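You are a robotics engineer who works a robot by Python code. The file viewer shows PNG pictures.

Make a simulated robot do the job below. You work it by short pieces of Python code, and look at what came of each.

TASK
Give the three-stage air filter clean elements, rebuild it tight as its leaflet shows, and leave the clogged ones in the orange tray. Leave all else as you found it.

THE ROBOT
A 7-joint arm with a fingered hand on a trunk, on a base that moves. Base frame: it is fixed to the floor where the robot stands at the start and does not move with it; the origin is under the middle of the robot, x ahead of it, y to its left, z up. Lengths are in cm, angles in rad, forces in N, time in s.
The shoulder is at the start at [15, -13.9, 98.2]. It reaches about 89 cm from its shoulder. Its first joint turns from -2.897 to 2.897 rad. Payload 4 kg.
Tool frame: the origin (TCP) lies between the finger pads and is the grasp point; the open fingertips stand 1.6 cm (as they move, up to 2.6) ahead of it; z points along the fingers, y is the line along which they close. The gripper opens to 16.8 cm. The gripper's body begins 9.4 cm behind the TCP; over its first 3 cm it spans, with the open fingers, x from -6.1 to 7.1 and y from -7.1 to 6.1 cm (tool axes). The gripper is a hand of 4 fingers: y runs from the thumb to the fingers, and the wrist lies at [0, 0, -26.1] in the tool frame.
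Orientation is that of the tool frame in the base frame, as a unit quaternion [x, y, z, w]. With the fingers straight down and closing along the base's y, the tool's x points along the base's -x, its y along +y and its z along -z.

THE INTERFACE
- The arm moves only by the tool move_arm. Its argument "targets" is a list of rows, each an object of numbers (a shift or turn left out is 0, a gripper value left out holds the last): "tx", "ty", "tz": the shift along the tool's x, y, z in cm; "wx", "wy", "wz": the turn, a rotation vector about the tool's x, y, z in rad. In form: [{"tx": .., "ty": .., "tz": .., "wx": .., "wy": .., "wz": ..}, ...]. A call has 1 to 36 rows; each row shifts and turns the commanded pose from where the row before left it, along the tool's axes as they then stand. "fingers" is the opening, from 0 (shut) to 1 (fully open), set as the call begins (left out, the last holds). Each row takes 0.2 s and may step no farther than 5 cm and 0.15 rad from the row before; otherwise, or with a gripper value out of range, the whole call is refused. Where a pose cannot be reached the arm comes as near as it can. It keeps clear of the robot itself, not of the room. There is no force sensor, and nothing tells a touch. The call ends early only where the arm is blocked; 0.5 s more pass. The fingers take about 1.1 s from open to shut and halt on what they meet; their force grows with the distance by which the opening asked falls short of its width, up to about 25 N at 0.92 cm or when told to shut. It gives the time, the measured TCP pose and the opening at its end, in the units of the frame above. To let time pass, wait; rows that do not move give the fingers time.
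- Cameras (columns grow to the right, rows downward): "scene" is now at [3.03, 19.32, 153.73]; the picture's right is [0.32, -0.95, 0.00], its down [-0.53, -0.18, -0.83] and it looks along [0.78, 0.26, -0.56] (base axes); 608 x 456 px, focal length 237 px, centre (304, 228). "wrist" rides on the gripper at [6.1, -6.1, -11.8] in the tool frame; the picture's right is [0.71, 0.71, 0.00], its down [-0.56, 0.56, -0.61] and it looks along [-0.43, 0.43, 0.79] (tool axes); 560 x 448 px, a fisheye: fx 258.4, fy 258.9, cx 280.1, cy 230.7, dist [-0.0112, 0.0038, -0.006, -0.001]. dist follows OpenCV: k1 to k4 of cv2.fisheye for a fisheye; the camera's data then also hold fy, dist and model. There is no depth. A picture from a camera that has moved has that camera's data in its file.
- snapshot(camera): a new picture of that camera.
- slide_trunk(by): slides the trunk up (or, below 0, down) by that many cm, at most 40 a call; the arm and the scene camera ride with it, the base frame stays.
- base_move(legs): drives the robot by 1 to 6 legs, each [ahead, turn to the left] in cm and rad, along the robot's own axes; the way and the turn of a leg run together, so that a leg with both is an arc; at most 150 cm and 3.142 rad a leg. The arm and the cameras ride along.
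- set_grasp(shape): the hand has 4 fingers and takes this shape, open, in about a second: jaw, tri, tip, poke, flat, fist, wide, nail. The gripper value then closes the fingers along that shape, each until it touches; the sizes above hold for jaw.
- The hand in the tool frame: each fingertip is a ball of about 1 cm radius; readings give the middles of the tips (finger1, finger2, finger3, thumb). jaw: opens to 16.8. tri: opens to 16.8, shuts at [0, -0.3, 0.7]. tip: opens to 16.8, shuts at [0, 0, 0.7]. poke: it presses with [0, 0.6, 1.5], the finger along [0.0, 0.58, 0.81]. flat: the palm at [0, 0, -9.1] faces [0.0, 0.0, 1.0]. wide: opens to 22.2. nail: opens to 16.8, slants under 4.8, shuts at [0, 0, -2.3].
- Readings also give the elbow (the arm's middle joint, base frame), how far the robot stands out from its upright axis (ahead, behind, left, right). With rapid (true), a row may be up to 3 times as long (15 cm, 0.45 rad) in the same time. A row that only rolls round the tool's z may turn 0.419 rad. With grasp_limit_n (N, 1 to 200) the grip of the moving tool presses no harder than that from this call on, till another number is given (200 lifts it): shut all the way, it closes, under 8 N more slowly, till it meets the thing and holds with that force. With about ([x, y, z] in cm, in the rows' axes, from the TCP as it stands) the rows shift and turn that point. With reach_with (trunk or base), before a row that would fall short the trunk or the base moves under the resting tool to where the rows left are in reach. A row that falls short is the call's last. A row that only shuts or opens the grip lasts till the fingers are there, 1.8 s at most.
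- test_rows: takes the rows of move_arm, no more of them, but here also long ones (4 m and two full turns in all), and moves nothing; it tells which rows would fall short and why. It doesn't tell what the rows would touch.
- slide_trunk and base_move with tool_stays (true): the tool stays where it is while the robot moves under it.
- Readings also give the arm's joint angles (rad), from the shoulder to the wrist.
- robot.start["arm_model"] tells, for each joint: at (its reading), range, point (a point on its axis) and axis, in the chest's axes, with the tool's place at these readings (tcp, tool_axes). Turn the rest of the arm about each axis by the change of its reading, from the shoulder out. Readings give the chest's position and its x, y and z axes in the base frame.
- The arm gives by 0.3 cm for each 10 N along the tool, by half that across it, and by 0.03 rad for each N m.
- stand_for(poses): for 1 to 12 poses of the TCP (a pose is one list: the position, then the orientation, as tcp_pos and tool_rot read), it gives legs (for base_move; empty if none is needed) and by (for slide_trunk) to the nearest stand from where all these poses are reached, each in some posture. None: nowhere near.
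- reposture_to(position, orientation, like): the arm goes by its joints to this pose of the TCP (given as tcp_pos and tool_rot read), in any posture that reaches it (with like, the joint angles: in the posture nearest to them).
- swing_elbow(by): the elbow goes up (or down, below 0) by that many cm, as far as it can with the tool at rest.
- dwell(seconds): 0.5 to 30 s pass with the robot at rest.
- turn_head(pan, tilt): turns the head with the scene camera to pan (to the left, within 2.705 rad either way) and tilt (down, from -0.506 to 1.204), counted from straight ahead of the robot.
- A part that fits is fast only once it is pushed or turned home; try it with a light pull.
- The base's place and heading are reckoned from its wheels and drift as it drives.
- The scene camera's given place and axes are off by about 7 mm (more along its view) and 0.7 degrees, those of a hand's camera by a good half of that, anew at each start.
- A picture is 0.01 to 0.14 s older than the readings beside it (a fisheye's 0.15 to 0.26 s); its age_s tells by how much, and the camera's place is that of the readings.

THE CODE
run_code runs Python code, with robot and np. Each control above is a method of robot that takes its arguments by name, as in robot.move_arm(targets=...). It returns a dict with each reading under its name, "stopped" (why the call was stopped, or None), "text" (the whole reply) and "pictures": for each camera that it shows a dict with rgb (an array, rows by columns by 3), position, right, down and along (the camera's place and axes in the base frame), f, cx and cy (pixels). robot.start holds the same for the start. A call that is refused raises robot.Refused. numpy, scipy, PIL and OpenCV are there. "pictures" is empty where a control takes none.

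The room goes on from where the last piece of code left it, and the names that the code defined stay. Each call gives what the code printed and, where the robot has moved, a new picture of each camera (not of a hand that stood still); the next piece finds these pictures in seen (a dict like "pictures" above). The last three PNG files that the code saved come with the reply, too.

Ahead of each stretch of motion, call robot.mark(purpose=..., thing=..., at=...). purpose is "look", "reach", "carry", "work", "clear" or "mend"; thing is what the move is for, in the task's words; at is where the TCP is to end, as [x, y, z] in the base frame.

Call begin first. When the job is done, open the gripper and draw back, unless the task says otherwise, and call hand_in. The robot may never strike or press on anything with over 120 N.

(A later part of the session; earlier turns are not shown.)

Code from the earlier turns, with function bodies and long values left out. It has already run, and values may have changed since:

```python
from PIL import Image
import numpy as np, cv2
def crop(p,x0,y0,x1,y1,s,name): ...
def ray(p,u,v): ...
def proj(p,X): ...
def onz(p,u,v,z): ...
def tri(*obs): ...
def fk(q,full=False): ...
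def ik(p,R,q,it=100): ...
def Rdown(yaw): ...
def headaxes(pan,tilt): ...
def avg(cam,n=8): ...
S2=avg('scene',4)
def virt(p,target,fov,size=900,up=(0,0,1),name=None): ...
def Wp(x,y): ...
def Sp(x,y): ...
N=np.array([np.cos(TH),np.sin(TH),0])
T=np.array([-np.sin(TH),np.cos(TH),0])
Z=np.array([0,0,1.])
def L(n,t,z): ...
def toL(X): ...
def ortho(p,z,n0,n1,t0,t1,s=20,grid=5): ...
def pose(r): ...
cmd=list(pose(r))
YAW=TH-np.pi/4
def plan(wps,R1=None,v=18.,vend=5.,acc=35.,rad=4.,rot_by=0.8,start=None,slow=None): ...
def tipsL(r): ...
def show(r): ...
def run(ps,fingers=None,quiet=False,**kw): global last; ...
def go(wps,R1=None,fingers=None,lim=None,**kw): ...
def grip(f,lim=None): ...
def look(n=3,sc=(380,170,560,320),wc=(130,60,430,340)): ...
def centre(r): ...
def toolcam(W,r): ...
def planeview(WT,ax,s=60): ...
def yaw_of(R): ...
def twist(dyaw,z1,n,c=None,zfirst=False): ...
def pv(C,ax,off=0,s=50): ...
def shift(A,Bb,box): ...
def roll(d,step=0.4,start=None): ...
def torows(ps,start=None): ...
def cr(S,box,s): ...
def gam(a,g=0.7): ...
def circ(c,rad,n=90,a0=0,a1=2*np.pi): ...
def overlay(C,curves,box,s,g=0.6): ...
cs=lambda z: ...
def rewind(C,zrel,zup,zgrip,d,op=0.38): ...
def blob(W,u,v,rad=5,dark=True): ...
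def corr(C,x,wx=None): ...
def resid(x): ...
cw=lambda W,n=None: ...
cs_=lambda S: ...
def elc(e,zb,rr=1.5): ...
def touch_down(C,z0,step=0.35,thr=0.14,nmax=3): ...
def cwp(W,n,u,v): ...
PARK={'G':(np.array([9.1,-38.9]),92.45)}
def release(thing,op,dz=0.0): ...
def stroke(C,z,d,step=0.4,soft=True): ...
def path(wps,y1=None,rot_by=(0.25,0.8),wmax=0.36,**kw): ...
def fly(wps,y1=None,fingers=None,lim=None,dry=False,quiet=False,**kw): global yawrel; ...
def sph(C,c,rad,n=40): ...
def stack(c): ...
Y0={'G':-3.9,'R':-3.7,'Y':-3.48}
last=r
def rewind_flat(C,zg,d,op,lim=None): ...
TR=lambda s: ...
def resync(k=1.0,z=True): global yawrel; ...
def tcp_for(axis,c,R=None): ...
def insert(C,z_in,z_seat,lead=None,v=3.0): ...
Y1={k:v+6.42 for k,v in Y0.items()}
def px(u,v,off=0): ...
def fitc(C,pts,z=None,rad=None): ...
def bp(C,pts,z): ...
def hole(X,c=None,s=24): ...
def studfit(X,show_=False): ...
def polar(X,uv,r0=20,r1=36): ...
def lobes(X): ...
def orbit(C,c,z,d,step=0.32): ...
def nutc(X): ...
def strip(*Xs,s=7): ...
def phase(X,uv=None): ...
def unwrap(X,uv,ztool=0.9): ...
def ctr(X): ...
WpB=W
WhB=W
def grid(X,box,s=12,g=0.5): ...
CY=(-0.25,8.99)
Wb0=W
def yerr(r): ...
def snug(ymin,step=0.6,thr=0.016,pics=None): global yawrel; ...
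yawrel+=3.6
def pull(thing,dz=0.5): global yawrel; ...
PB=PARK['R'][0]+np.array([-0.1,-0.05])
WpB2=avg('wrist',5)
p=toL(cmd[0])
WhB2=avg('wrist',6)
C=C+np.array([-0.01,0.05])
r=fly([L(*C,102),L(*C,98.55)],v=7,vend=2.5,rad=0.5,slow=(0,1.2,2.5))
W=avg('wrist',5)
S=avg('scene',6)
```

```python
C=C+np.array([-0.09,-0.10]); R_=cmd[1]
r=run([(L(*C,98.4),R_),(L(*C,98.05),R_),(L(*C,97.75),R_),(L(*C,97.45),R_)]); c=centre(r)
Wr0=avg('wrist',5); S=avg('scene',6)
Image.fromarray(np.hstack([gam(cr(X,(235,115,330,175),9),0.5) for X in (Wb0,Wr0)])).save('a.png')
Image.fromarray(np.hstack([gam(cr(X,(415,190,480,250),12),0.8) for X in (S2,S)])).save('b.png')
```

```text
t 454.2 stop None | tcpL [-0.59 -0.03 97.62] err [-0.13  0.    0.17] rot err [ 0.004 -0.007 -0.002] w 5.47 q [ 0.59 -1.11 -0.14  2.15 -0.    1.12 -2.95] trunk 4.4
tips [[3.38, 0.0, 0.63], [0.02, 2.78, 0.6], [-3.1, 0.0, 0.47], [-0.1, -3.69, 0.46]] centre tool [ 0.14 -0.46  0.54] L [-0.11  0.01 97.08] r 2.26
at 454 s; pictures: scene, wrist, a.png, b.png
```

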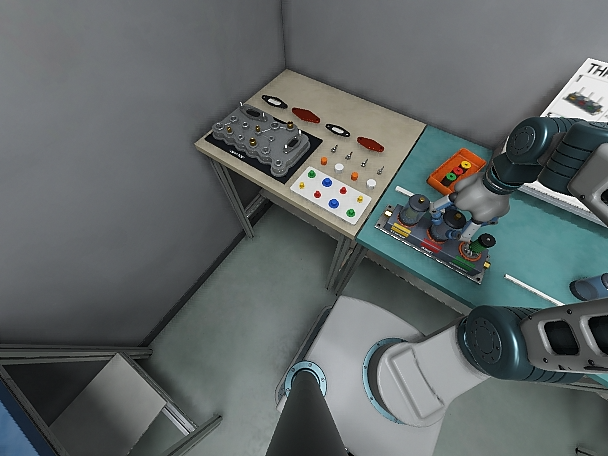

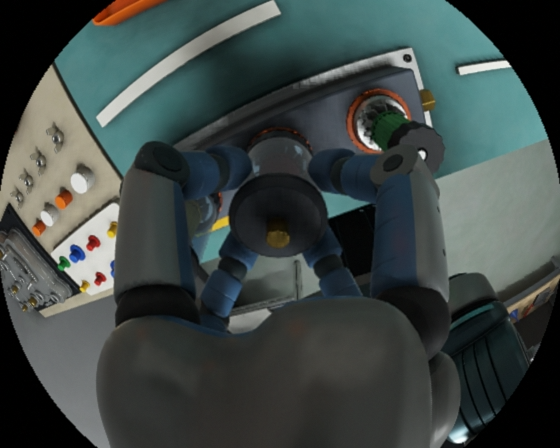

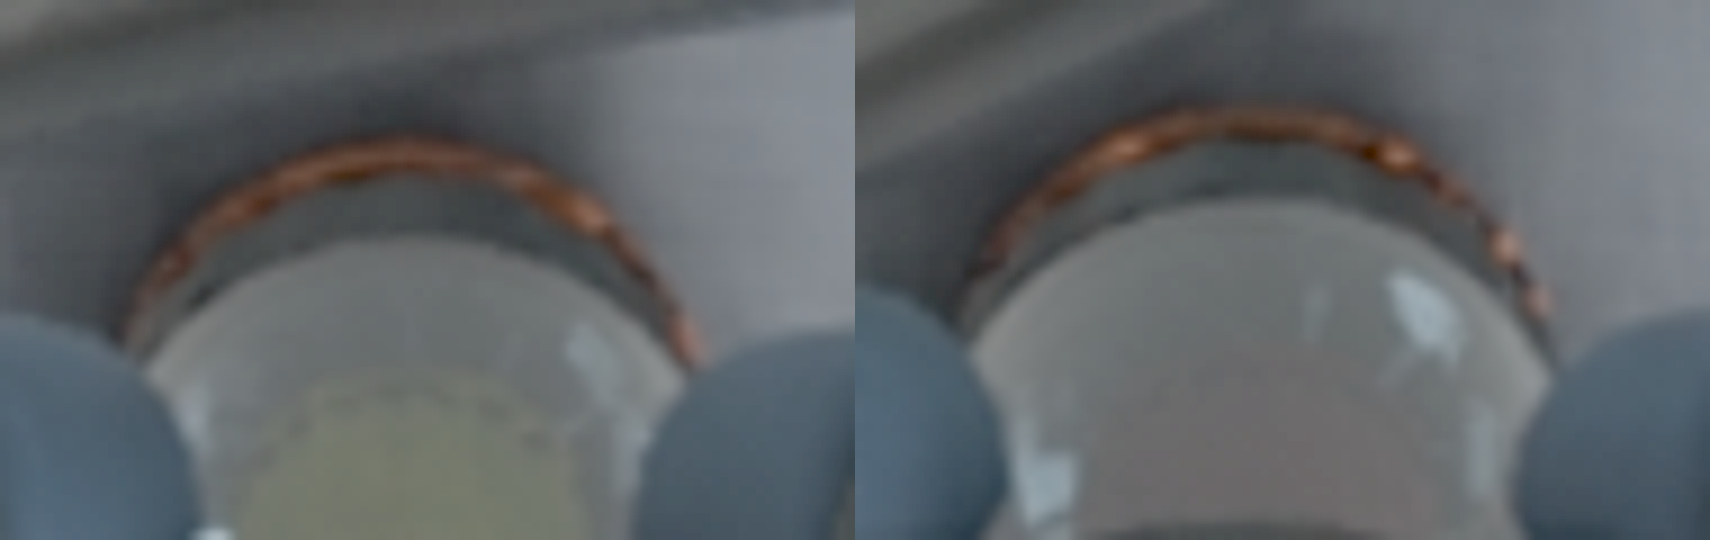

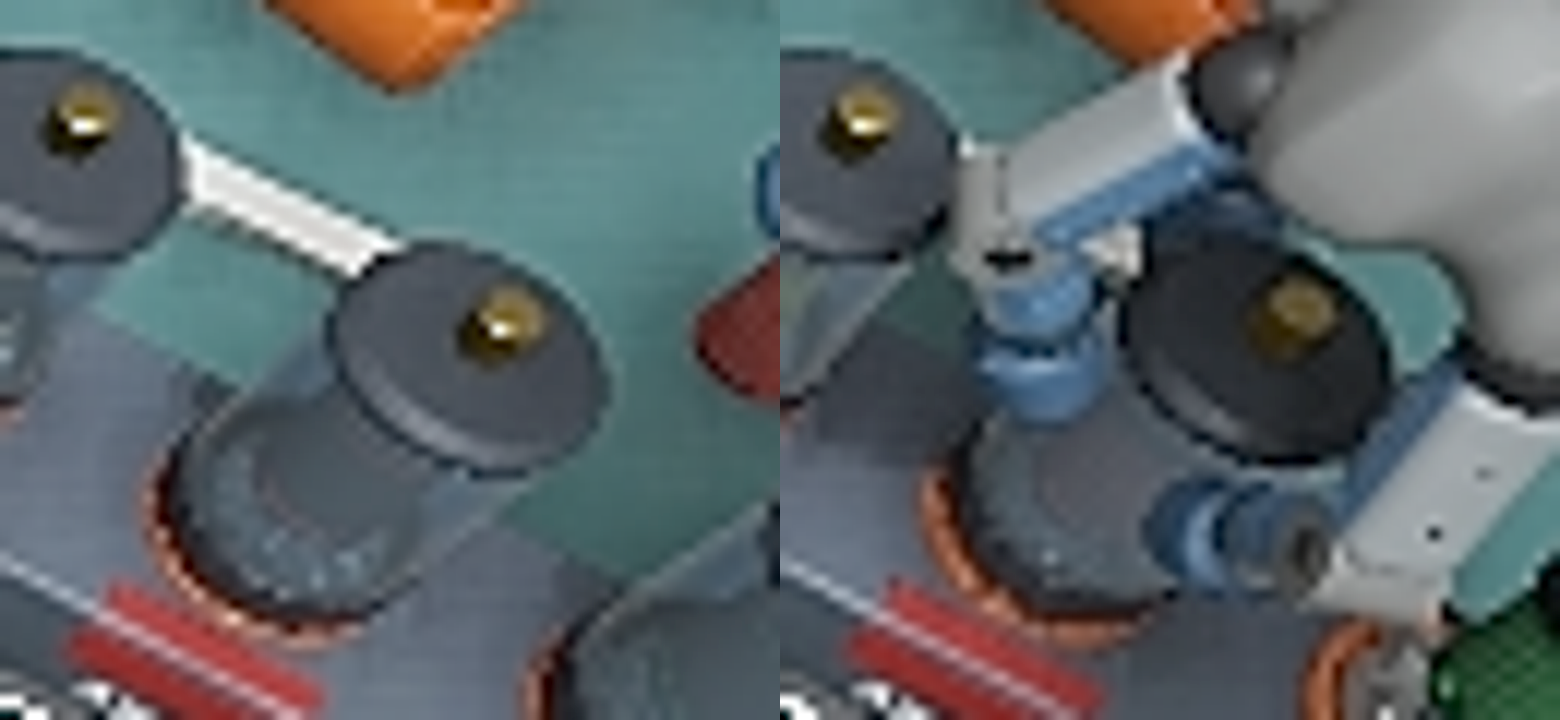

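```python
ch=np.array([0.14,-0.42,0]); o=cmd[1]@ch; CRb=toL(cmd[0])[:2]+np.array([o@N,o@T]); print(CRb)
d=Y0['R']-Y1['R']
robot.mark(purpose='work',thing='bowl of the red stage',at=L(*CRb,97.3).tolist())
ps=orbit(CRb,ch,97.3,d,step=0.37)
t=robot.test_rows(targets=torows(ps))['text']; assert t.startswith('every'),t
r=run(ps,rapid=True); yawrel+=d; c=centre(r)
Wr1=avg('wrist',5)
Image.fromarray(np.hstack([gam(cr(X,(225,115,340,275),6),0.5) for X in (Wr0,Wr1)])).save('a.png')
```

```text
[-0.01767257 -0.01138697]
t 458.3 stop None | tcpL [-0.62  0.22 97.44] err [-0.16  0.19  0.14] rot err [ 0.001 -0.007 -0.003] w 5.51 q [-0.25  0.23 -0.37  2.37 -0.    1.14  2.97] trunk 4.4
tips [[3.38, 0.0, 0.63], [0.02, 2.78, 0.6], [-3.1, 0.0, 0.47], [-0.1, -3.69, 0.46]] centre tool [ 0.14 -0.46  0.54] L [-0.14  0.19 96.9 ] r 2.26
at 458 s; pictures: scene, wrist, a.png
```

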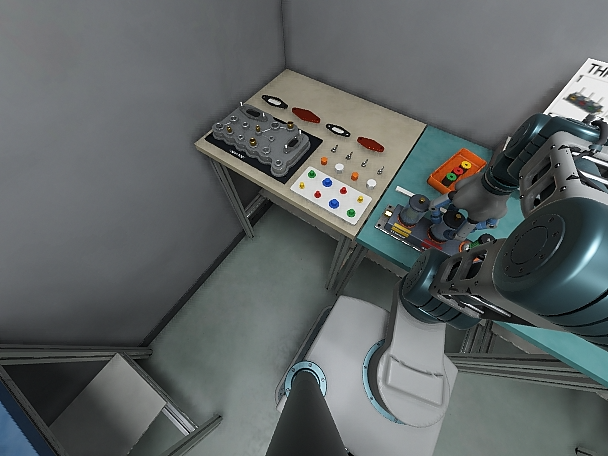

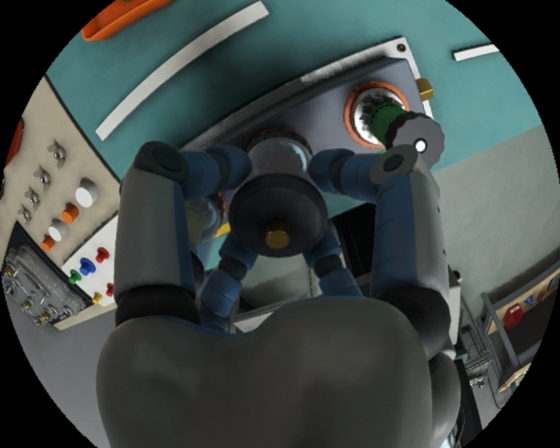

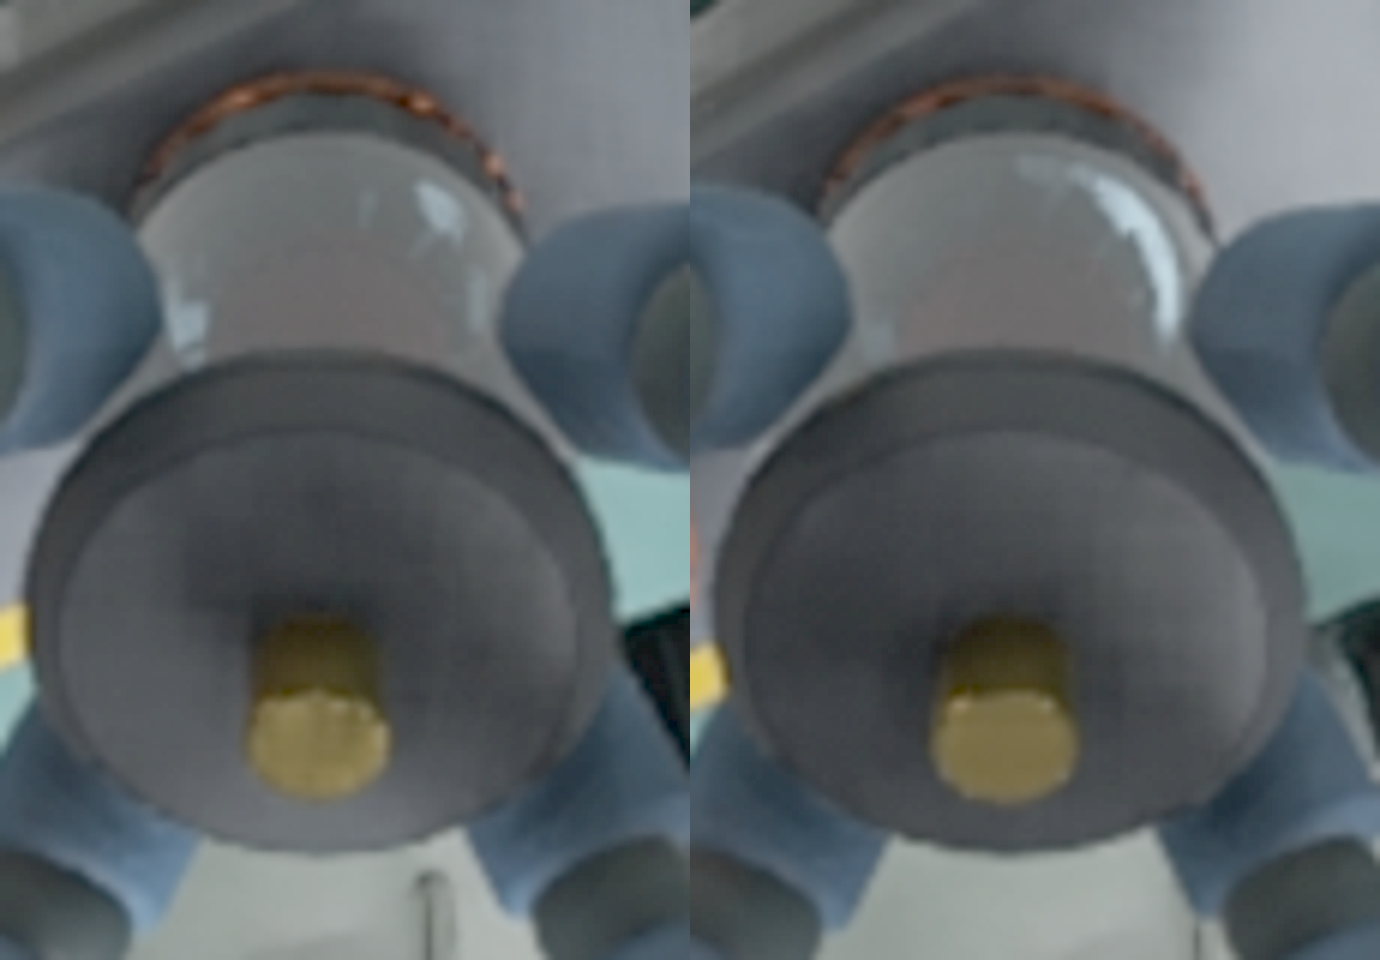

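```python
CRb=np.array([-0.03,-0.04])
robot.mark(purpose='work',thing='bowl of the red stage',at=L(*CRb,97.0).tolist())
run([(L(*toL(cmd[0])[:2],97.4),cmd[1])],0.38,quiet=True) if False else None
ps=[(L(*toL(cmd[0])[:2],97.4),cmd[1]),(L(*CRb,97.6),cmd[1]),(L(*CRb,98.3),cmd[1])]
ps+=roll(-d,start=ps[-1]); ps+=[(L(*CRb,97.7),ps[-1][1]),(L(*CRb,97.15),ps[-1][1])]
t=robot.test_rows(targets=torows(ps))['text']; assert t.startswith('every'),t
run(ps,0.38,quiet=True); yawrel-=d
r=grip(0.0,25); c=centre(r)
Wr2=avg('wrist',5)
r=stroke(CRb,97.0,d); yawrel+=d; c=centre(r)
Wr3=avg('wrist',5)
Image.fromarray(np.hstack([gam(cr(X,(225,115,340,275),6),0.5) for X in (Wr2,Wr3)])).save('a.png')
```

```text
t 463.8 stop None | tcpL [-0.27  0.03 97.21] err [-0.24  0.07  0.06] rot err [ 0.     0.    -0.003] w 5.7 q [ 0.55 -1.05 -0.14  2.17  0.    1.12 -2.97] trunk 4.4
tips [[3.51, 0.0, 0.68], [0.05, 3.37, 0.66], [-3.52, 0.06, 0.69], [-0.04, -4.19, 0.72]] centre tool [-0.01 -0.42  0.69] L [ 0.13  0.19 96.52] r 2.66
t 468.1 stop None | tcpL [-0.21  0.1  96.95] err [-0.18  0.14 -0.05] rot err [-0.002 -0.001 -0.003] w 5.47 q [-0.36  0.43 -0.32  2.34  0.    1.12  2.88] trunk 4.4
tips [[3.27, 0.01, 0.61], [-0.03, 3.14, 0.62], [-3.38, 0.04, 0.62], [-0.02, -3.49, 0.45]] centre tool [-0.06 -0.17  0.58] L [-0.05  0.19 96.38] r 2.32
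at 468 s; pictures: scene, wrist, a.png
```

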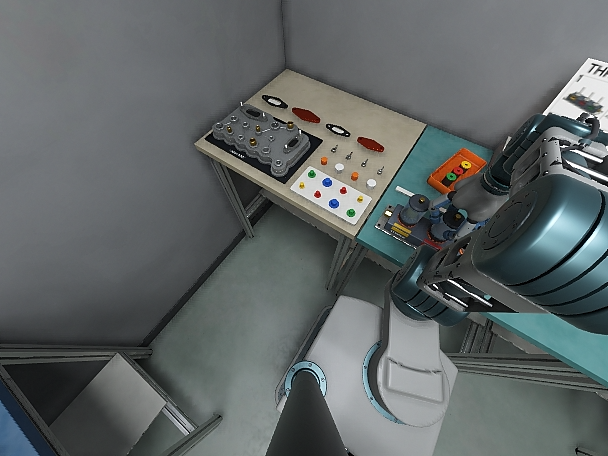

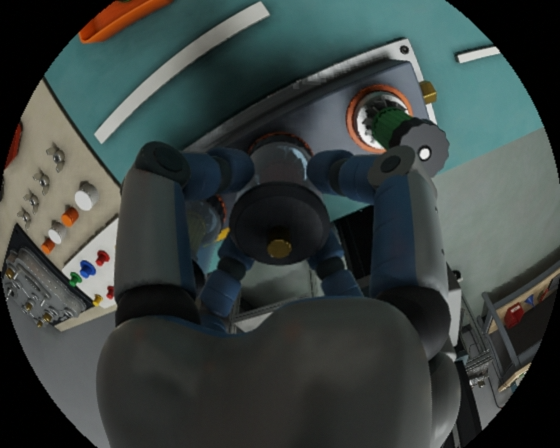

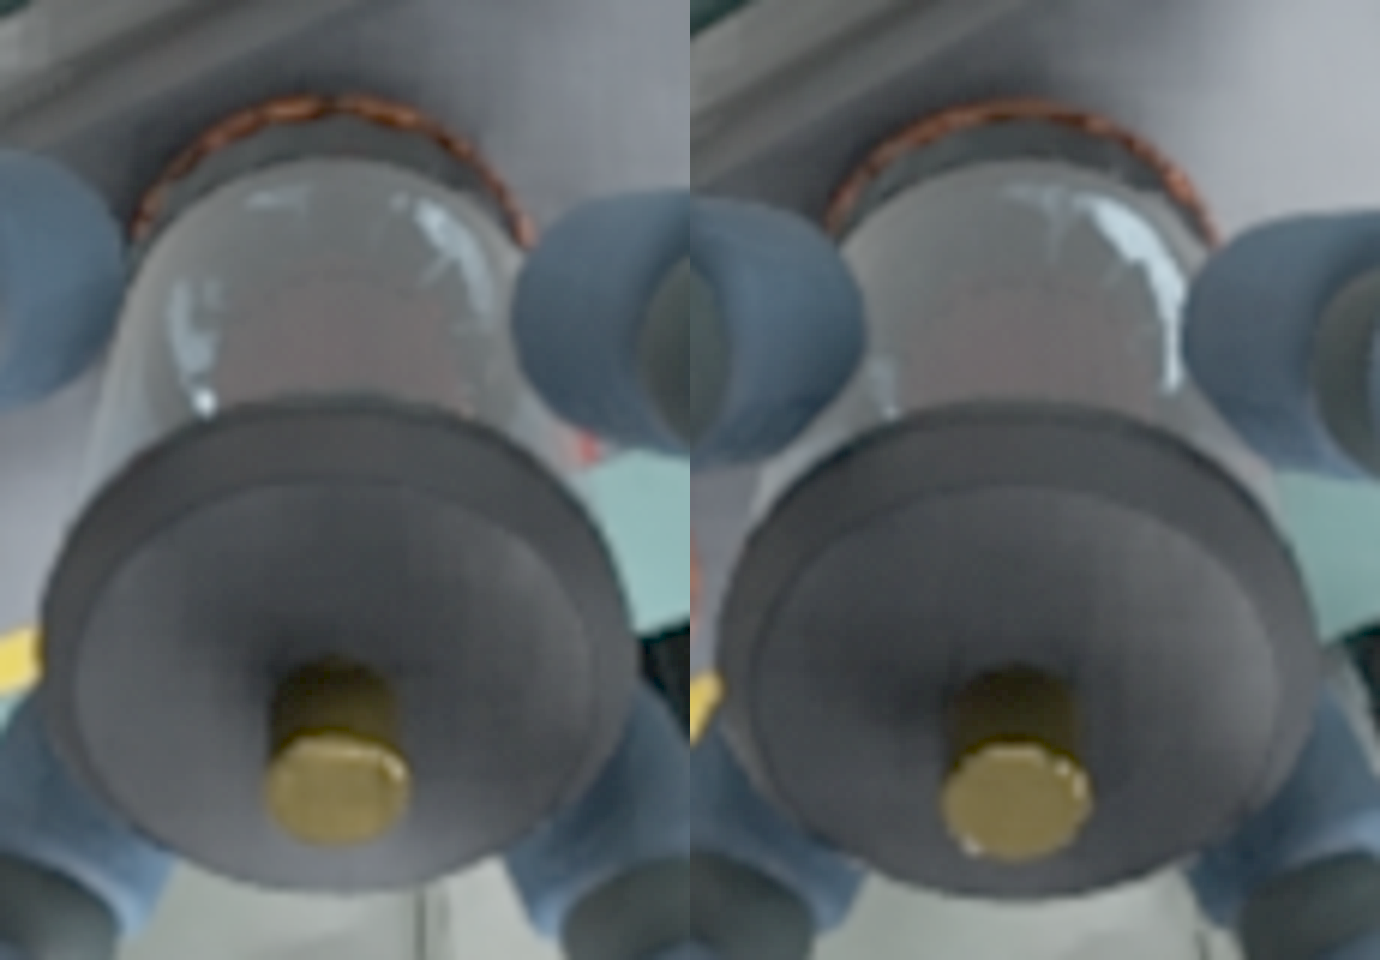

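```python
def rewind2(C,dd,zg,op=0.38):
    global yawrel
    z=cmd[0][2]
    ps=[(L(*C,z),cmd[1]),(L(*C,z+0.4),cmd[1]),(L(*C,98.3),cmd[1])]
    ps+=roll(dd,start=ps[-1]); ps+=[(L(*C,97.6),ps[-1][1]),(L(*C,zg),ps[-1][1])]
    t=robot.test_rows(targets=torows(ps))['text']; assert t.startswith('every'),t
    run(ps,op,quiet=True); yawrel+=dd
    return grip(0.0,25)
robot.mark(purpose='work',thing='bowl of the red stage',at=L(*CRb,96.95).tolist())
CRb=np.array([0.0,-0.05])
r=rewind2(CRb,-1.45-yawrel,96.95); c=centre(r)
Wr4=avg('wrist',5); pics=[]
r,ok=snug(Y0['R'],step=0.5,pics=pics); c=centre(r)
Image.fromarray(np.vstack([gam(cr(X,(240,125,325,160),10),0.5) for X in [Wr4]+pics[-3:]])).save('a.png')
```

```text
t 472.4 stop None | tcpL [-0.27 -0.06 97.07] err [-0.27 -0.01  0.12] rot err [-0.002 -0.009  0.003] w 4.99 q [-0.04 -0.14 -0.35  2.37  0.01  1.12  0.87] trunk 4.4
tips [[3.37, 0.01, 0.66], [-0.02, 3.26, 0.66], [-3.16, 0.03, 0.6], [0.06, -3.26, 0.62]] centre tool [0.1  0.   0.64] L [-0.2   0.02 96.44] r 2.26
t 473.4 stop None | tcpL [-0.34  0.01 97.03] err [-0.34  0.06  0.08] rot err [-0.004 -0.006 -0.002] w 5.0 q [-0.12  0.   -0.36  2.38  0.01  1.12  1.31] trunk 4.4
t 474.1 stop None | tcpL [-0.34  0.05 97.01] err [-0.34  0.1   0.06] rot err [-0.003 -0.003 -0.   ] w 5.0 q [-0.21  0.16 -0.35  2.37  0.01  1.12  1.74] trunk 4.4
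t 475.0 stop None | tcpL [-0.23 -0.01 96.94] err [-0.23  0.04 -0.01] rot err [-0.004 -0.003 -0.002] w 5.0 q [-0.29  0.3  -0.34  2.35  0.01  1.12  2.18] trunk 4.4
t 475.7 stop None | tcpL [-0.19  0.   96.93] err [-0.19  0.05 -0.02] rot err [-0.003 -0.     0.002] w 5.0 q [-0.37  0.44 -0.31  2.34  0.    1.12  2.62] trunk 4.4
tips [[3.37, 0.01, 0.66], [-0.02, 3.26, 0.66], [-3.16, 0.03, 0.6], [0.06, -3.26, 0.62]] centre tool [0.1  0.   0.64] L [-0.15 -0.09 96.3 ] r 2.26
at 476 s; pictures: scene, wrist, a.png
```

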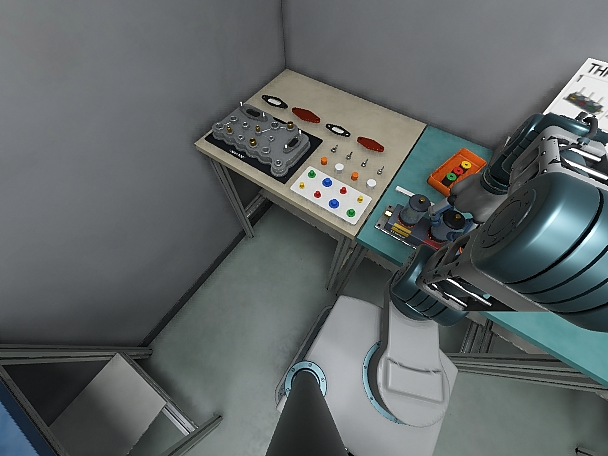

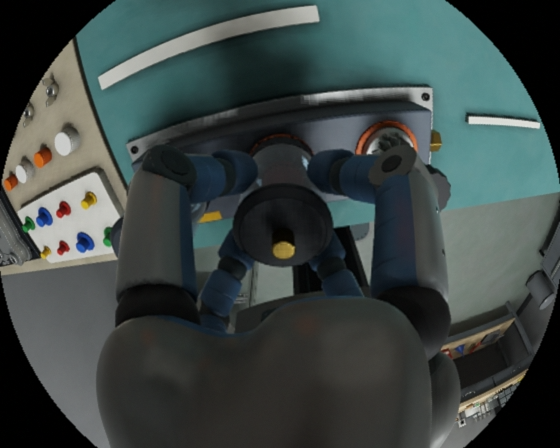

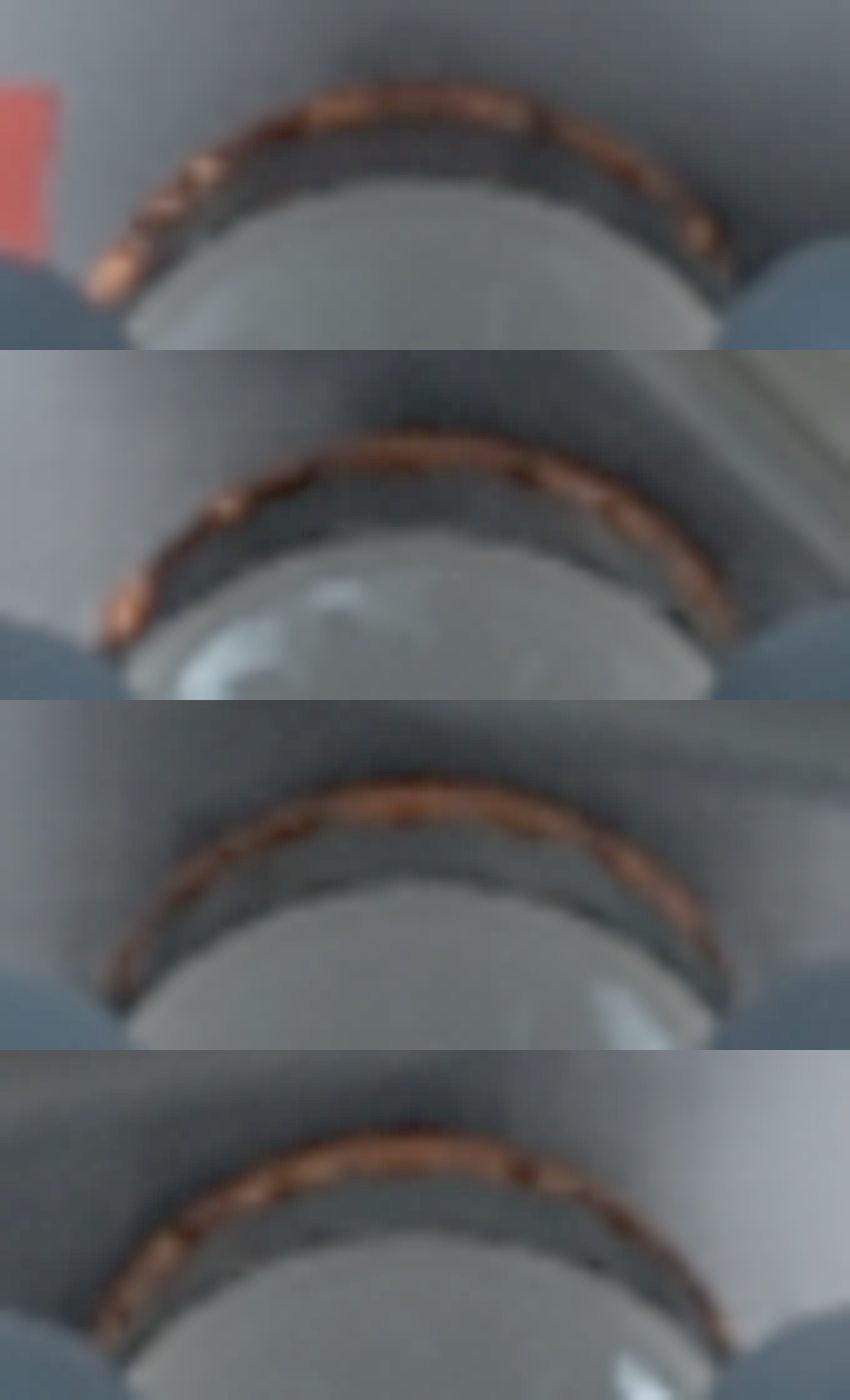

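```python
S=avg('scene',10)
Image.fromarray(np.hstack([gam(cr(X,(415,190,480,250),12),0.8) for X in (S2,S)])).save('b.png')
def knob(X):
    a=X['rgb'].astype(float)[225:275,262:302]; m=(a[...,0]-a[...,2]); th=0.55*m.max(); w=(m>th); v,u=np.nonzero(w); return round(u.mean()+262,1),round(v.mean()+225,1),w.sum()
for nme in ['W15','W16','Wb0','Wb1','Wb2','Wb3','Wb4','Wr0','Wr1','Wr2','Wr3','Wr4']:
    X=globals()[nme]; k=knob(X); print(nme,k,round(X['position'][2]-11.8,2),toL(onz(cw(X),k[0],k[1],99.35)))
k=knob(pics[-1]); print(k,toL(onz(cw(pics[-1]),k[0],k[1],99.35)))
```

```text
W15 (np.float64(280.3), np.float64(246.0), np.int64(302)) 96.79 [ 0.37 -0.3  99.35]
W16 (np.float64(282.1), np.float64(253.0), np.int64(327)) 97.62 [-0.82  0.2  99.35]
Wb0 (np.float64(280.5), np.float64(241.5), np.int64(264)) 98.11 [-0.55  8.97 99.35]
Wb1 (np.float64(281.2), np.float64(241.4), np.int64(254)) 97.85 [-0.54  8.94 99.35]
Wb2 (np.float64(279.5), np.float64(250.3), np.int64(285)) 97.07 [-0.41  9.11 99.35]
Wb3 (np.float64(280.5), np.float64(250.5), np.int64(267)) 96.81 [-0.03  8.91 99.35]
Wb4 (np.float64(282.3), np.float64(248.5), np.int64(282)) 96.94 [-0.37  9.03 99.35]
Wr0 (np.float64(277.4), np.float64(238.5), np.int64(307)) 97.86 [-0.43  0.06 99.35]
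Wr1 (np.float64(276.8), np.float64(238.3), np.int64(323)) 97.59 [-0.32  0.11 99.35]
Wr2 (np.float64(280.8), np.float64(246.0), np.int64(305)) 97.51 [-0.48  0.09 99.35]
Wr3 (np.float64(278.9), np.float64(247.8), np.int64(327)) 97.05 [-0.19  0.11 99.35]
Wr4 (np.float64(283.2), np.float64(249.0), np.int64(298)) 97.09 [-0.14  0.01 99.35]
(np.float64(283.4), np.float64(249.9), np.int64(275)) [-0.16  0.07 99.35]
at 476 s; pictures: b.png
```

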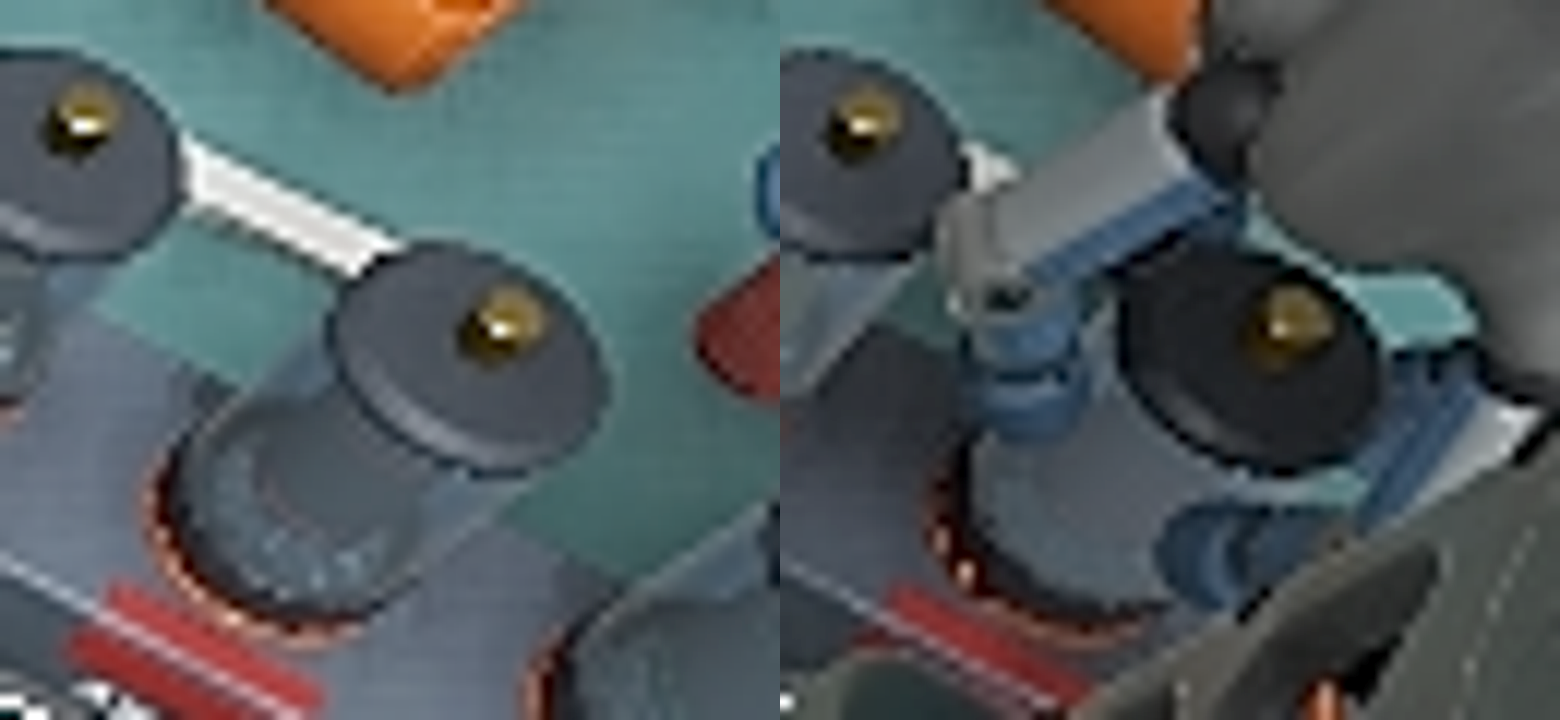

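```python
robot.mark(purpose='work',thing='bowl of the red stage',at=L(*CRb,96.9).tolist())
CRb=np.array([0.05,-0.05])
r=rewind2(CRb,1.45-yawrel,96.92); c=centre(r)
Wr5=avg('wrist',5); pics=[]
r,ok=snug(Y0['R'],step=0.85,pics=pics); c=centre(r)
Image.fromarray(np.vstack([gam(cr(X,(240,125,325,160),10),0.5) for X in ([Wr5]+pics)[-3:]])).save('a.png')
```

```text
t 482.1 stop None | tcpL [-0.3   0.01 97.08] err [-0.35  0.06  0.16] rot err [ 0.006 -0.003 -0.004] w 5.05 q [ 0.38 -0.8  -0.23  2.26 -0.01  1.1  -1.77] trunk 4.4
tips [[3.16, -0.03, 0.54], [-0.01, 3.3, 0.63], [-3.36, 0.01, 0.63], [-0.02, -3.35, 0.65]] centre tool [-0.1  -0.03  0.61] L [-0.21  0.05 96.47] r 2.29
t 483.1 stop None | tcpL [-0.26 -0.05 96.9 ] err [-0.31  0.   -0.02] rot err [ 0.002 -0.001  0.003] w 5.05 q [ 0.26 -0.64 -0.27  2.3  -0.    1.11 -0.98] trunk 4.4
t 484.2 stop None | tcpL [-0.21 -0.04 96.87] err [-0.26  0.01 -0.05] rot err [-0.001 -0.004  0.002] w 5.05 q [ 0.13 -0.44 -0.32  2.34  0.    1.11 -0.21] trunk 4.4
t 485.3 stop None | tcpL [-0.13  0.12 96.84] err [-0.18  0.17 -0.08] rot err [-0.003 -0.008  0.01 ] w 5.05 q [ 0.02 -0.25 -0.35  2.36  0.01  1.12  0.56] trunk 4.4
t 486.4 stop None | tcpL [-0.13  0.12 96.84] err [-0.18  0.17 -0.08] rot err [ 0.002 -0.002  0.074] w 5.04 q [-0.11 -0.01 -0.35  2.37 -0.    1.12  1.24] trunk 4.4
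resists 0.078
tips [[3.32, 0.02, 0.57], [-0.01, 3.3, 0.63], [-3.36, 0.01, 0.63], [0.02, -3.27, 0.58]] centre tool [-0.02  0.01  0.6 ] L [-0.14  0.1  96.24] r 2.31
at 486 s; pictures: scene, wrist, a.png
```

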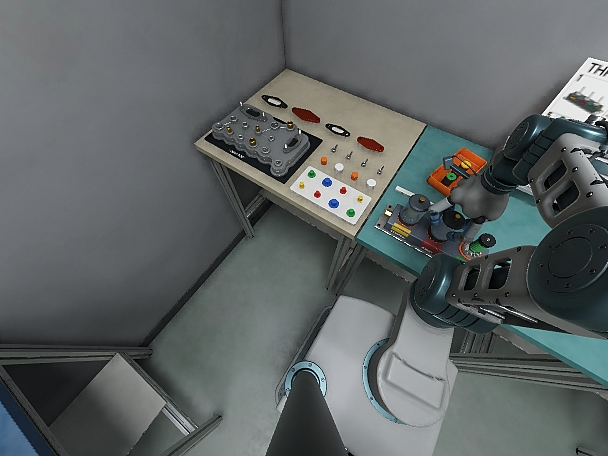

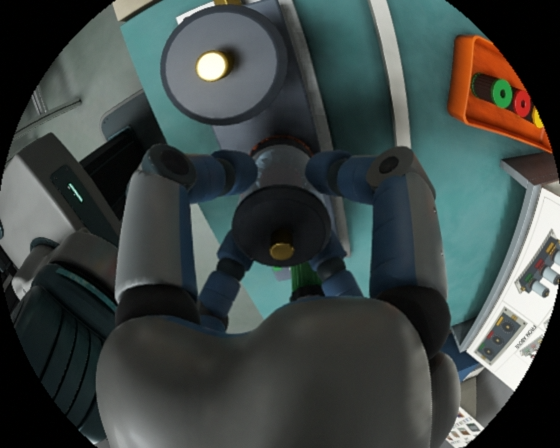

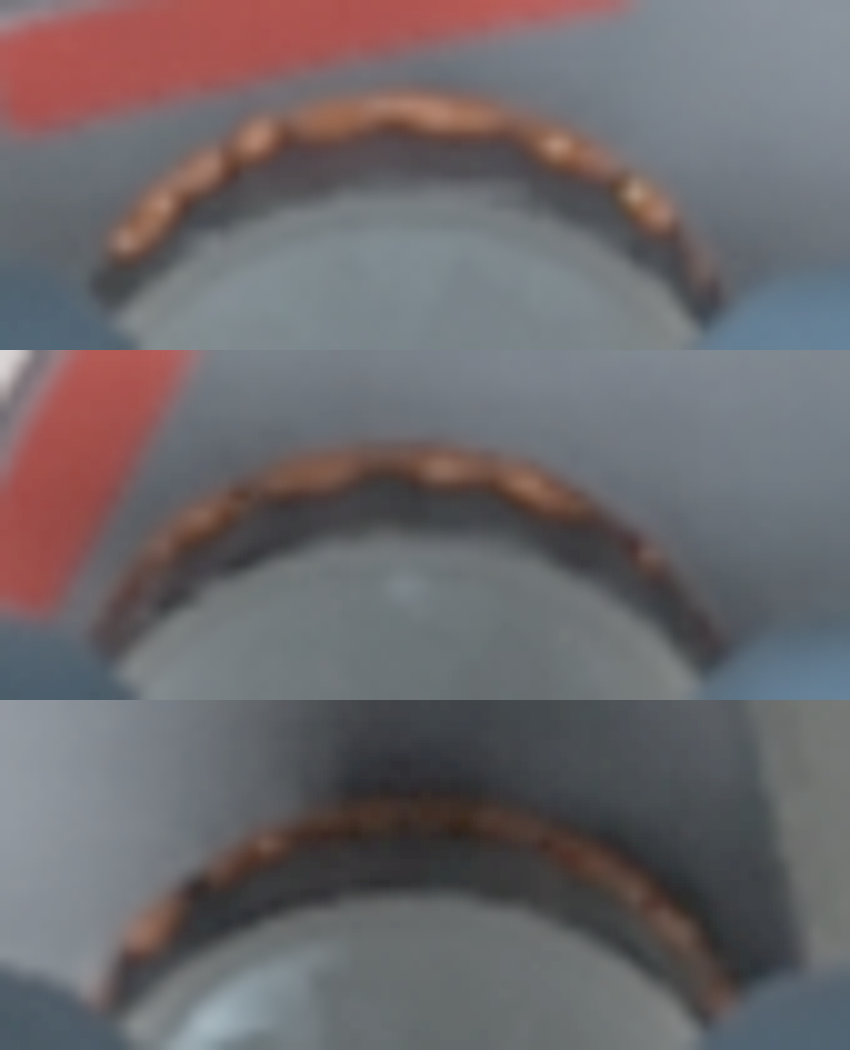

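```python
def pull(thing,dz=0.5,base=0.0):
    global yawrel
    e=yerr(last)-base; yawrel+=e; R=Rdown(YAW+yawrel); z0=last['tcp_pos'][2]; p=cmd[0]+dz*Z
    robot.mark(purpose='work',thing=thing,at=p.tolist())
    r=run([(cmd[0]+0.5*dz*Z,R),(p,R),(p,R)]); up=r['tcp_pos'][2]-z0; print('rose',round(up,2)); return r,up
r,up=pull('bowl of the red stage')
assert up<0.25
p=toL(cmd[0])
robot.mark(purpose='clear',thing='bowl of the red stage',at=L(p[0],p[1],98.2).tolist())
run([(L(p[0],p[1],97.2),cmd[1]),(L(p[0],p[1],97.4),cmd[1])],0.40,quiet=True)
PB=PARK['G'][0]+np.array([0.15,-0.1])
robot.mark(purpose='reach',thing='bowl of the green stage',at=L(*PB,92.2).tolist())
r=fly([L(p[0],p[1],103),L(6,-19,103.5),L(*PB,102),L(*PB,96.5)],y1=0.0,rad=[2.5,8,4],rot_by=(0.2,0.8),vend=5,fingers=0.45)
W=avg('wrist',4); S=avg('scene',8); S_R=S
Image.fromarray(overlay(cw(W),[circ(L(*PARK['G'][0],93.0),2.3,60),circ(L(*PARK['G'][0],84.7),2.75,60),circ(L(*PARK['G'][0],94.25),0.55,20)],(200,110,360,270),6,0.7)).save('a.png')
Image.fromarray(np.hstack([gam(cr(X,(385,180,485,255),8),0.8) for X in (S2,S)])).save('b.png')
```

```text
t 487.5 stop None | tcpL [-0.14  0.11 96.88] err [-0.19  0.16 -0.54] rot err [ 0.    -0.002  0.038] w 5.06 q [-0.1  -0.03 -0.36  2.37  0.    1.13  1.21] trunk 4.4
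rose 0.04
t 491.9 stop None | tcpL [  9.13 -38.97  96.43] err [-0.12  0.03 -0.07] rot err [ 0.002 -0.001  0.004] w 7.38 q [ 0.8  -0.22  0.39  1.53 -0.    1.22 -1.34] trunk 4.4
at 492 s; pictures: scene, wrist, a.png, b.png
```

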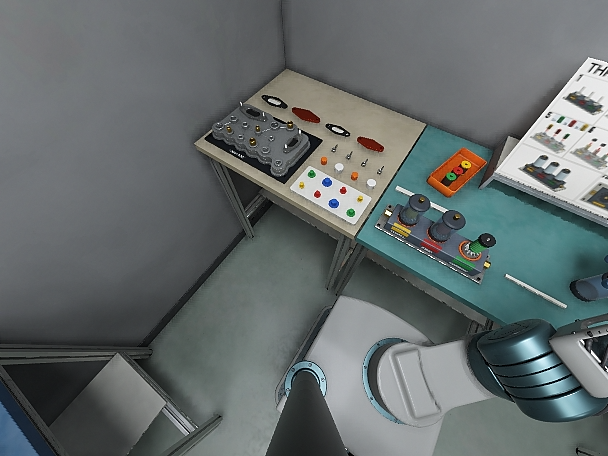

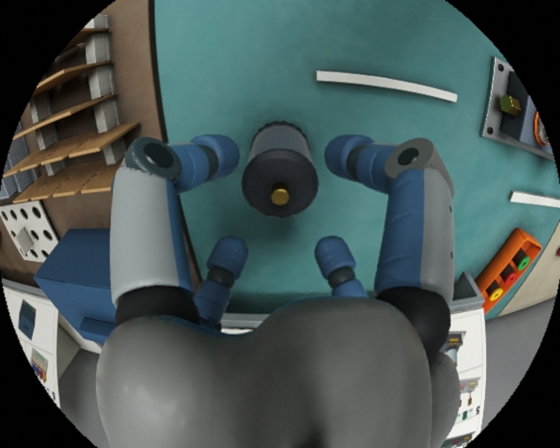

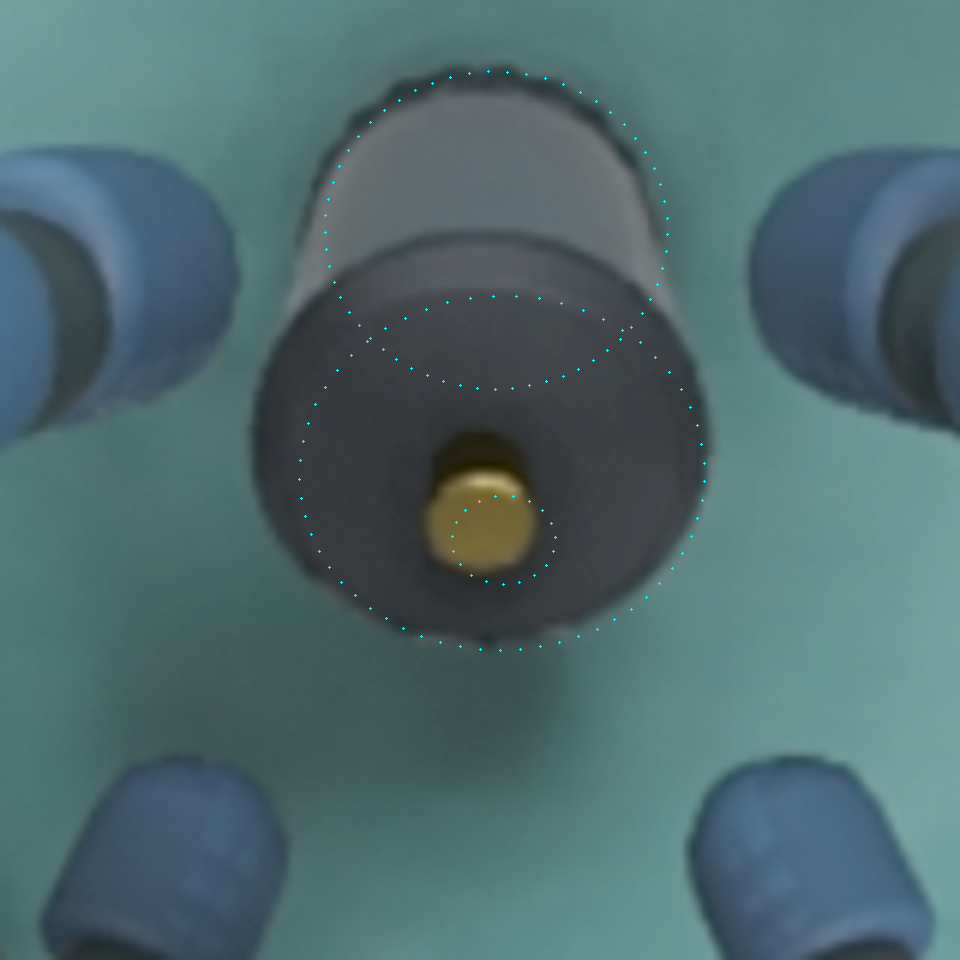

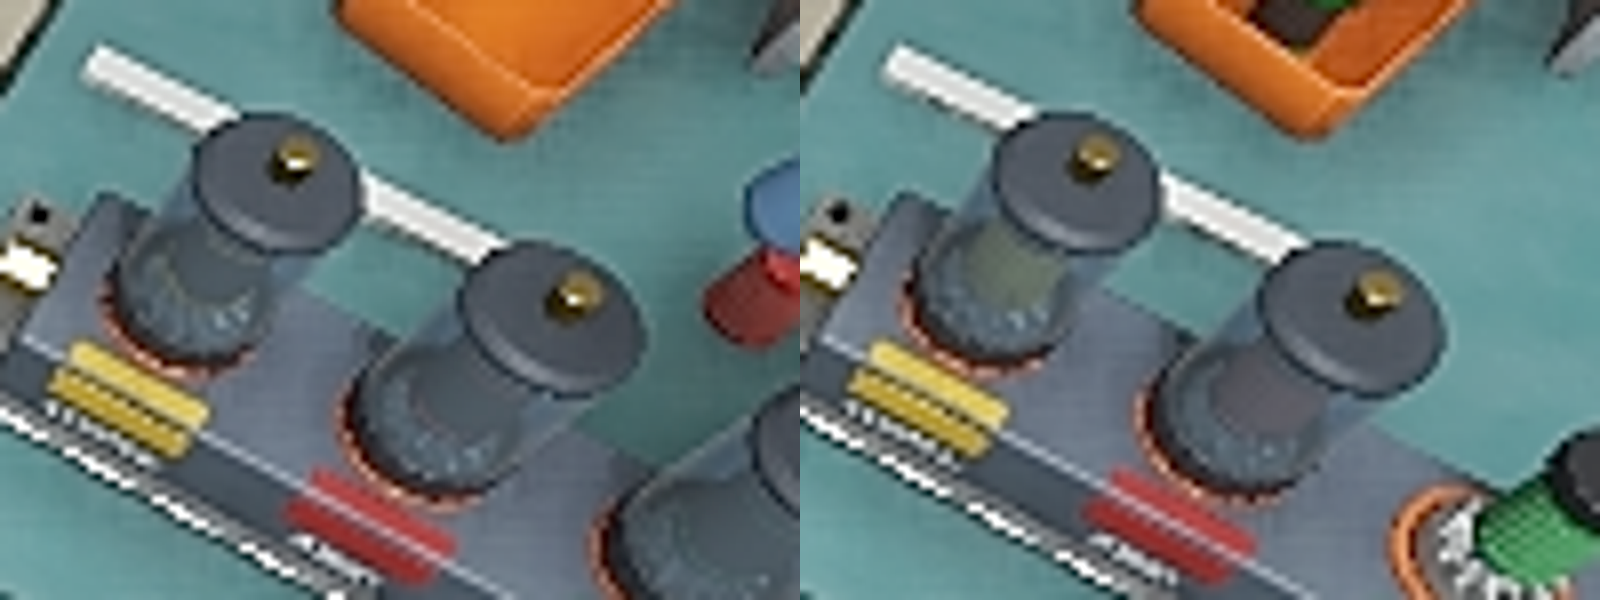

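```python
PB=PB+np.array([0.0,-0.1])
r=fly([L(*PB,95),L(*PB,92.25)],v=12,vend=4,rad=0.5)
r=grip(0.0,25); cB=centre(r)
WpB3=avg('wrist',5)
Image.fromarray(np.hstack([gam(cr(X,(200,120,360,290),5),0.6) for X in (WpB,WpB3)])).save('a.png')
```

```text
t 492.9 stop None | tcpL [  9.   -39.22  92.14] err [-0.25 -0.12 -0.11] rot err [ 0.001 -0.003  0.002] w 7.38 q [ 0.81 -0.22  0.44  1.61 -0.    1.09 -1.34] trunk 4.4
t 494.4 stop None | tcpL [  9.   -39.2   92.17] err [-0.25 -0.1  -0.08] rot err [ 0.001 -0.003  0.002] w 4.85 q [ 0.81 -0.22  0.44  1.61 -0.    1.09 -1.34] trunk 4.4
tips [[3.51, 0.05, 0.61], [-0.01, 3.67, 0.69], [-3.26, -0.08, 0.58], [0.0, -3.17, 0.68]] centre tool [0.12 0.25 0.64] L [  9.09 -38.94  91.53] r 2.41
at 494 s; pictures: scene, wrist, a.png
```

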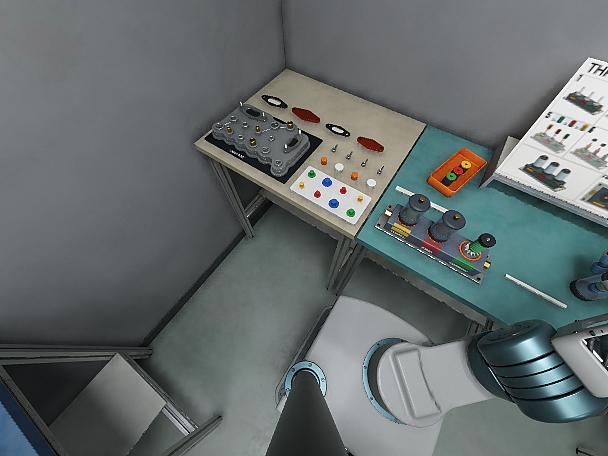

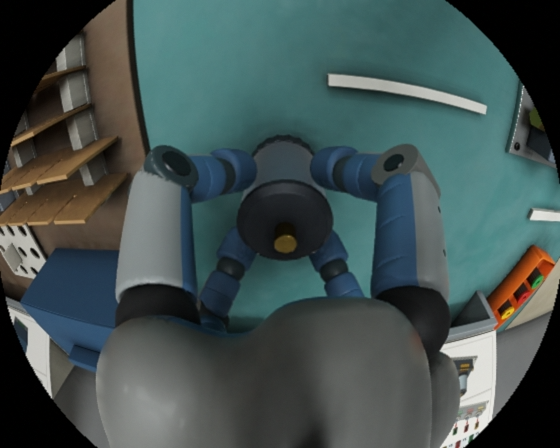

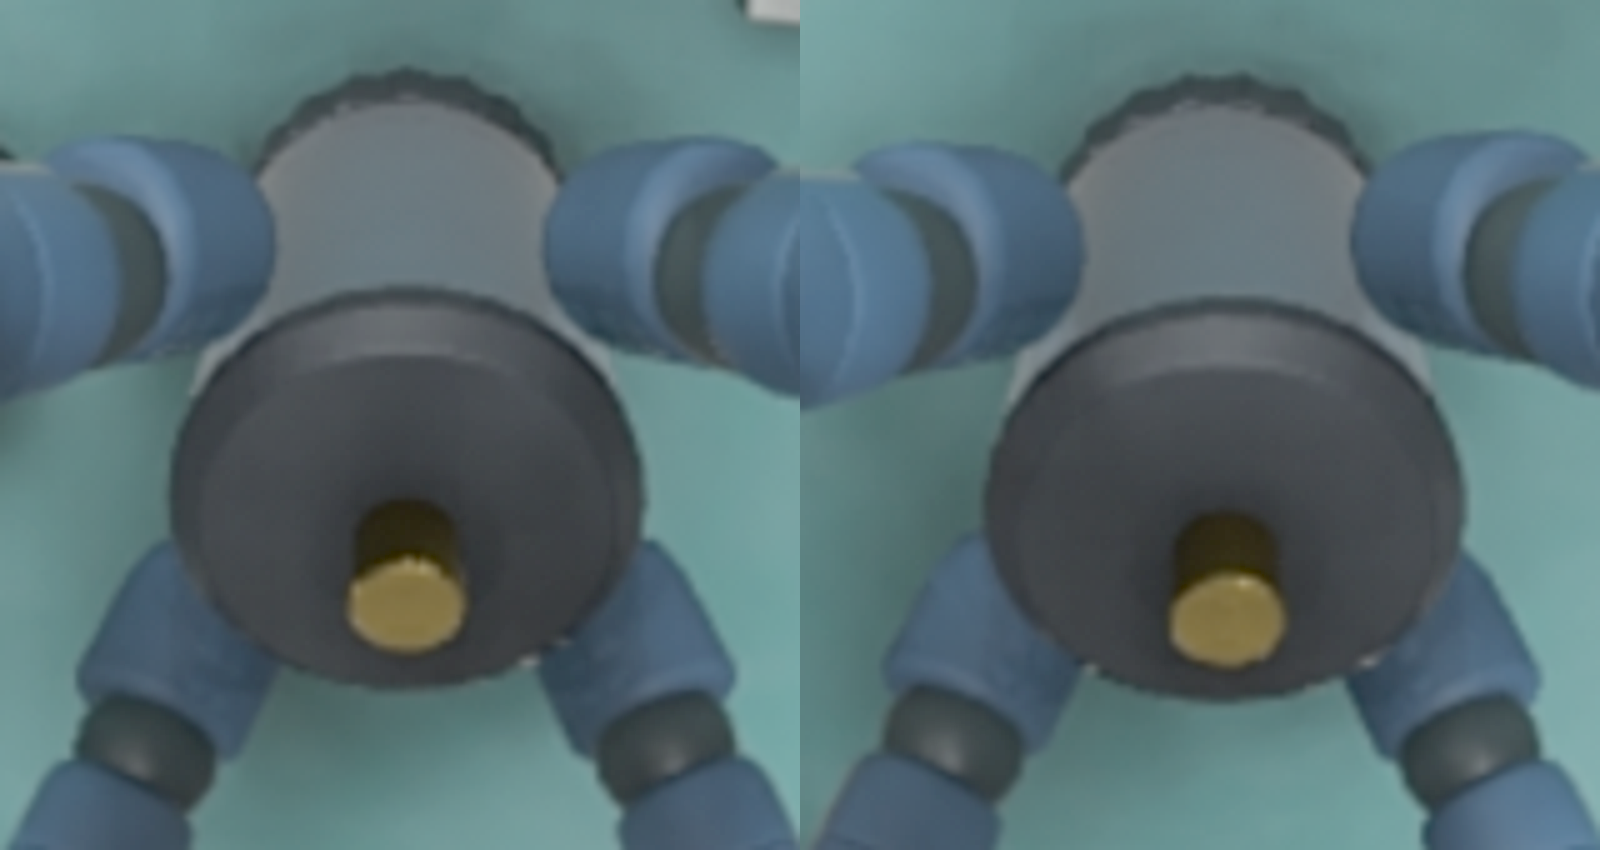

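```python
resync(0.9,z=False); print(toL(cmd[0]),yawrel)
C=tcp_for((-0.02,-9.0),np.array([0.12,0.2,0]),Rdown(YAW+Y1['G'])); print(C)
p=toL(cmd[0])
robot.mark(purpose='carry',thing='bowl of the green stage',at=L(*C,97.6).tolist())
r=fly([L(p[0],p[1],101),L(7.5,-29,107.5),L(*C,108),L(*C,105.1)],y1=Y1['G'],rad=[5,8,2.5],rot_by=(0.2,0.85),slow=(1.0,0.8,4),vend=3)
c=centre(r)
WhB3=avg('wrist',6); S=avg('scene',6)
Image.fromarray(np.hstack([gam(cr(X,(225,105,340,275),7),0.55) for X in (WhB,WhB3)])).save('a.png')
```

```text
[  9.03 -39.19  92.25] 0.0017639842342073242
[ 0.16365044 -8.8562206 ]
t 497.7 stop None | tcpL [  0.23  -8.84 105.1 ] err [0.07 0.02 0.  ] rot err [ 0.     0.    -0.005] w 4.74 q [ 0.75 -1.01 -0.21  1.95 -0.    1.39 -2.97] trunk 4.4
tips [[3.38, 0.0, 0.66], [-0.03, 3.44, 0.63], [-3.22, 0.0, 0.63], [0.01, -3.05, 0.57]] centre tool [0.08 0.19 0.62] L [  0.04  -8.95 104.48] r 2.28
at 498 s; pictures: scene, wrist, a.png
```

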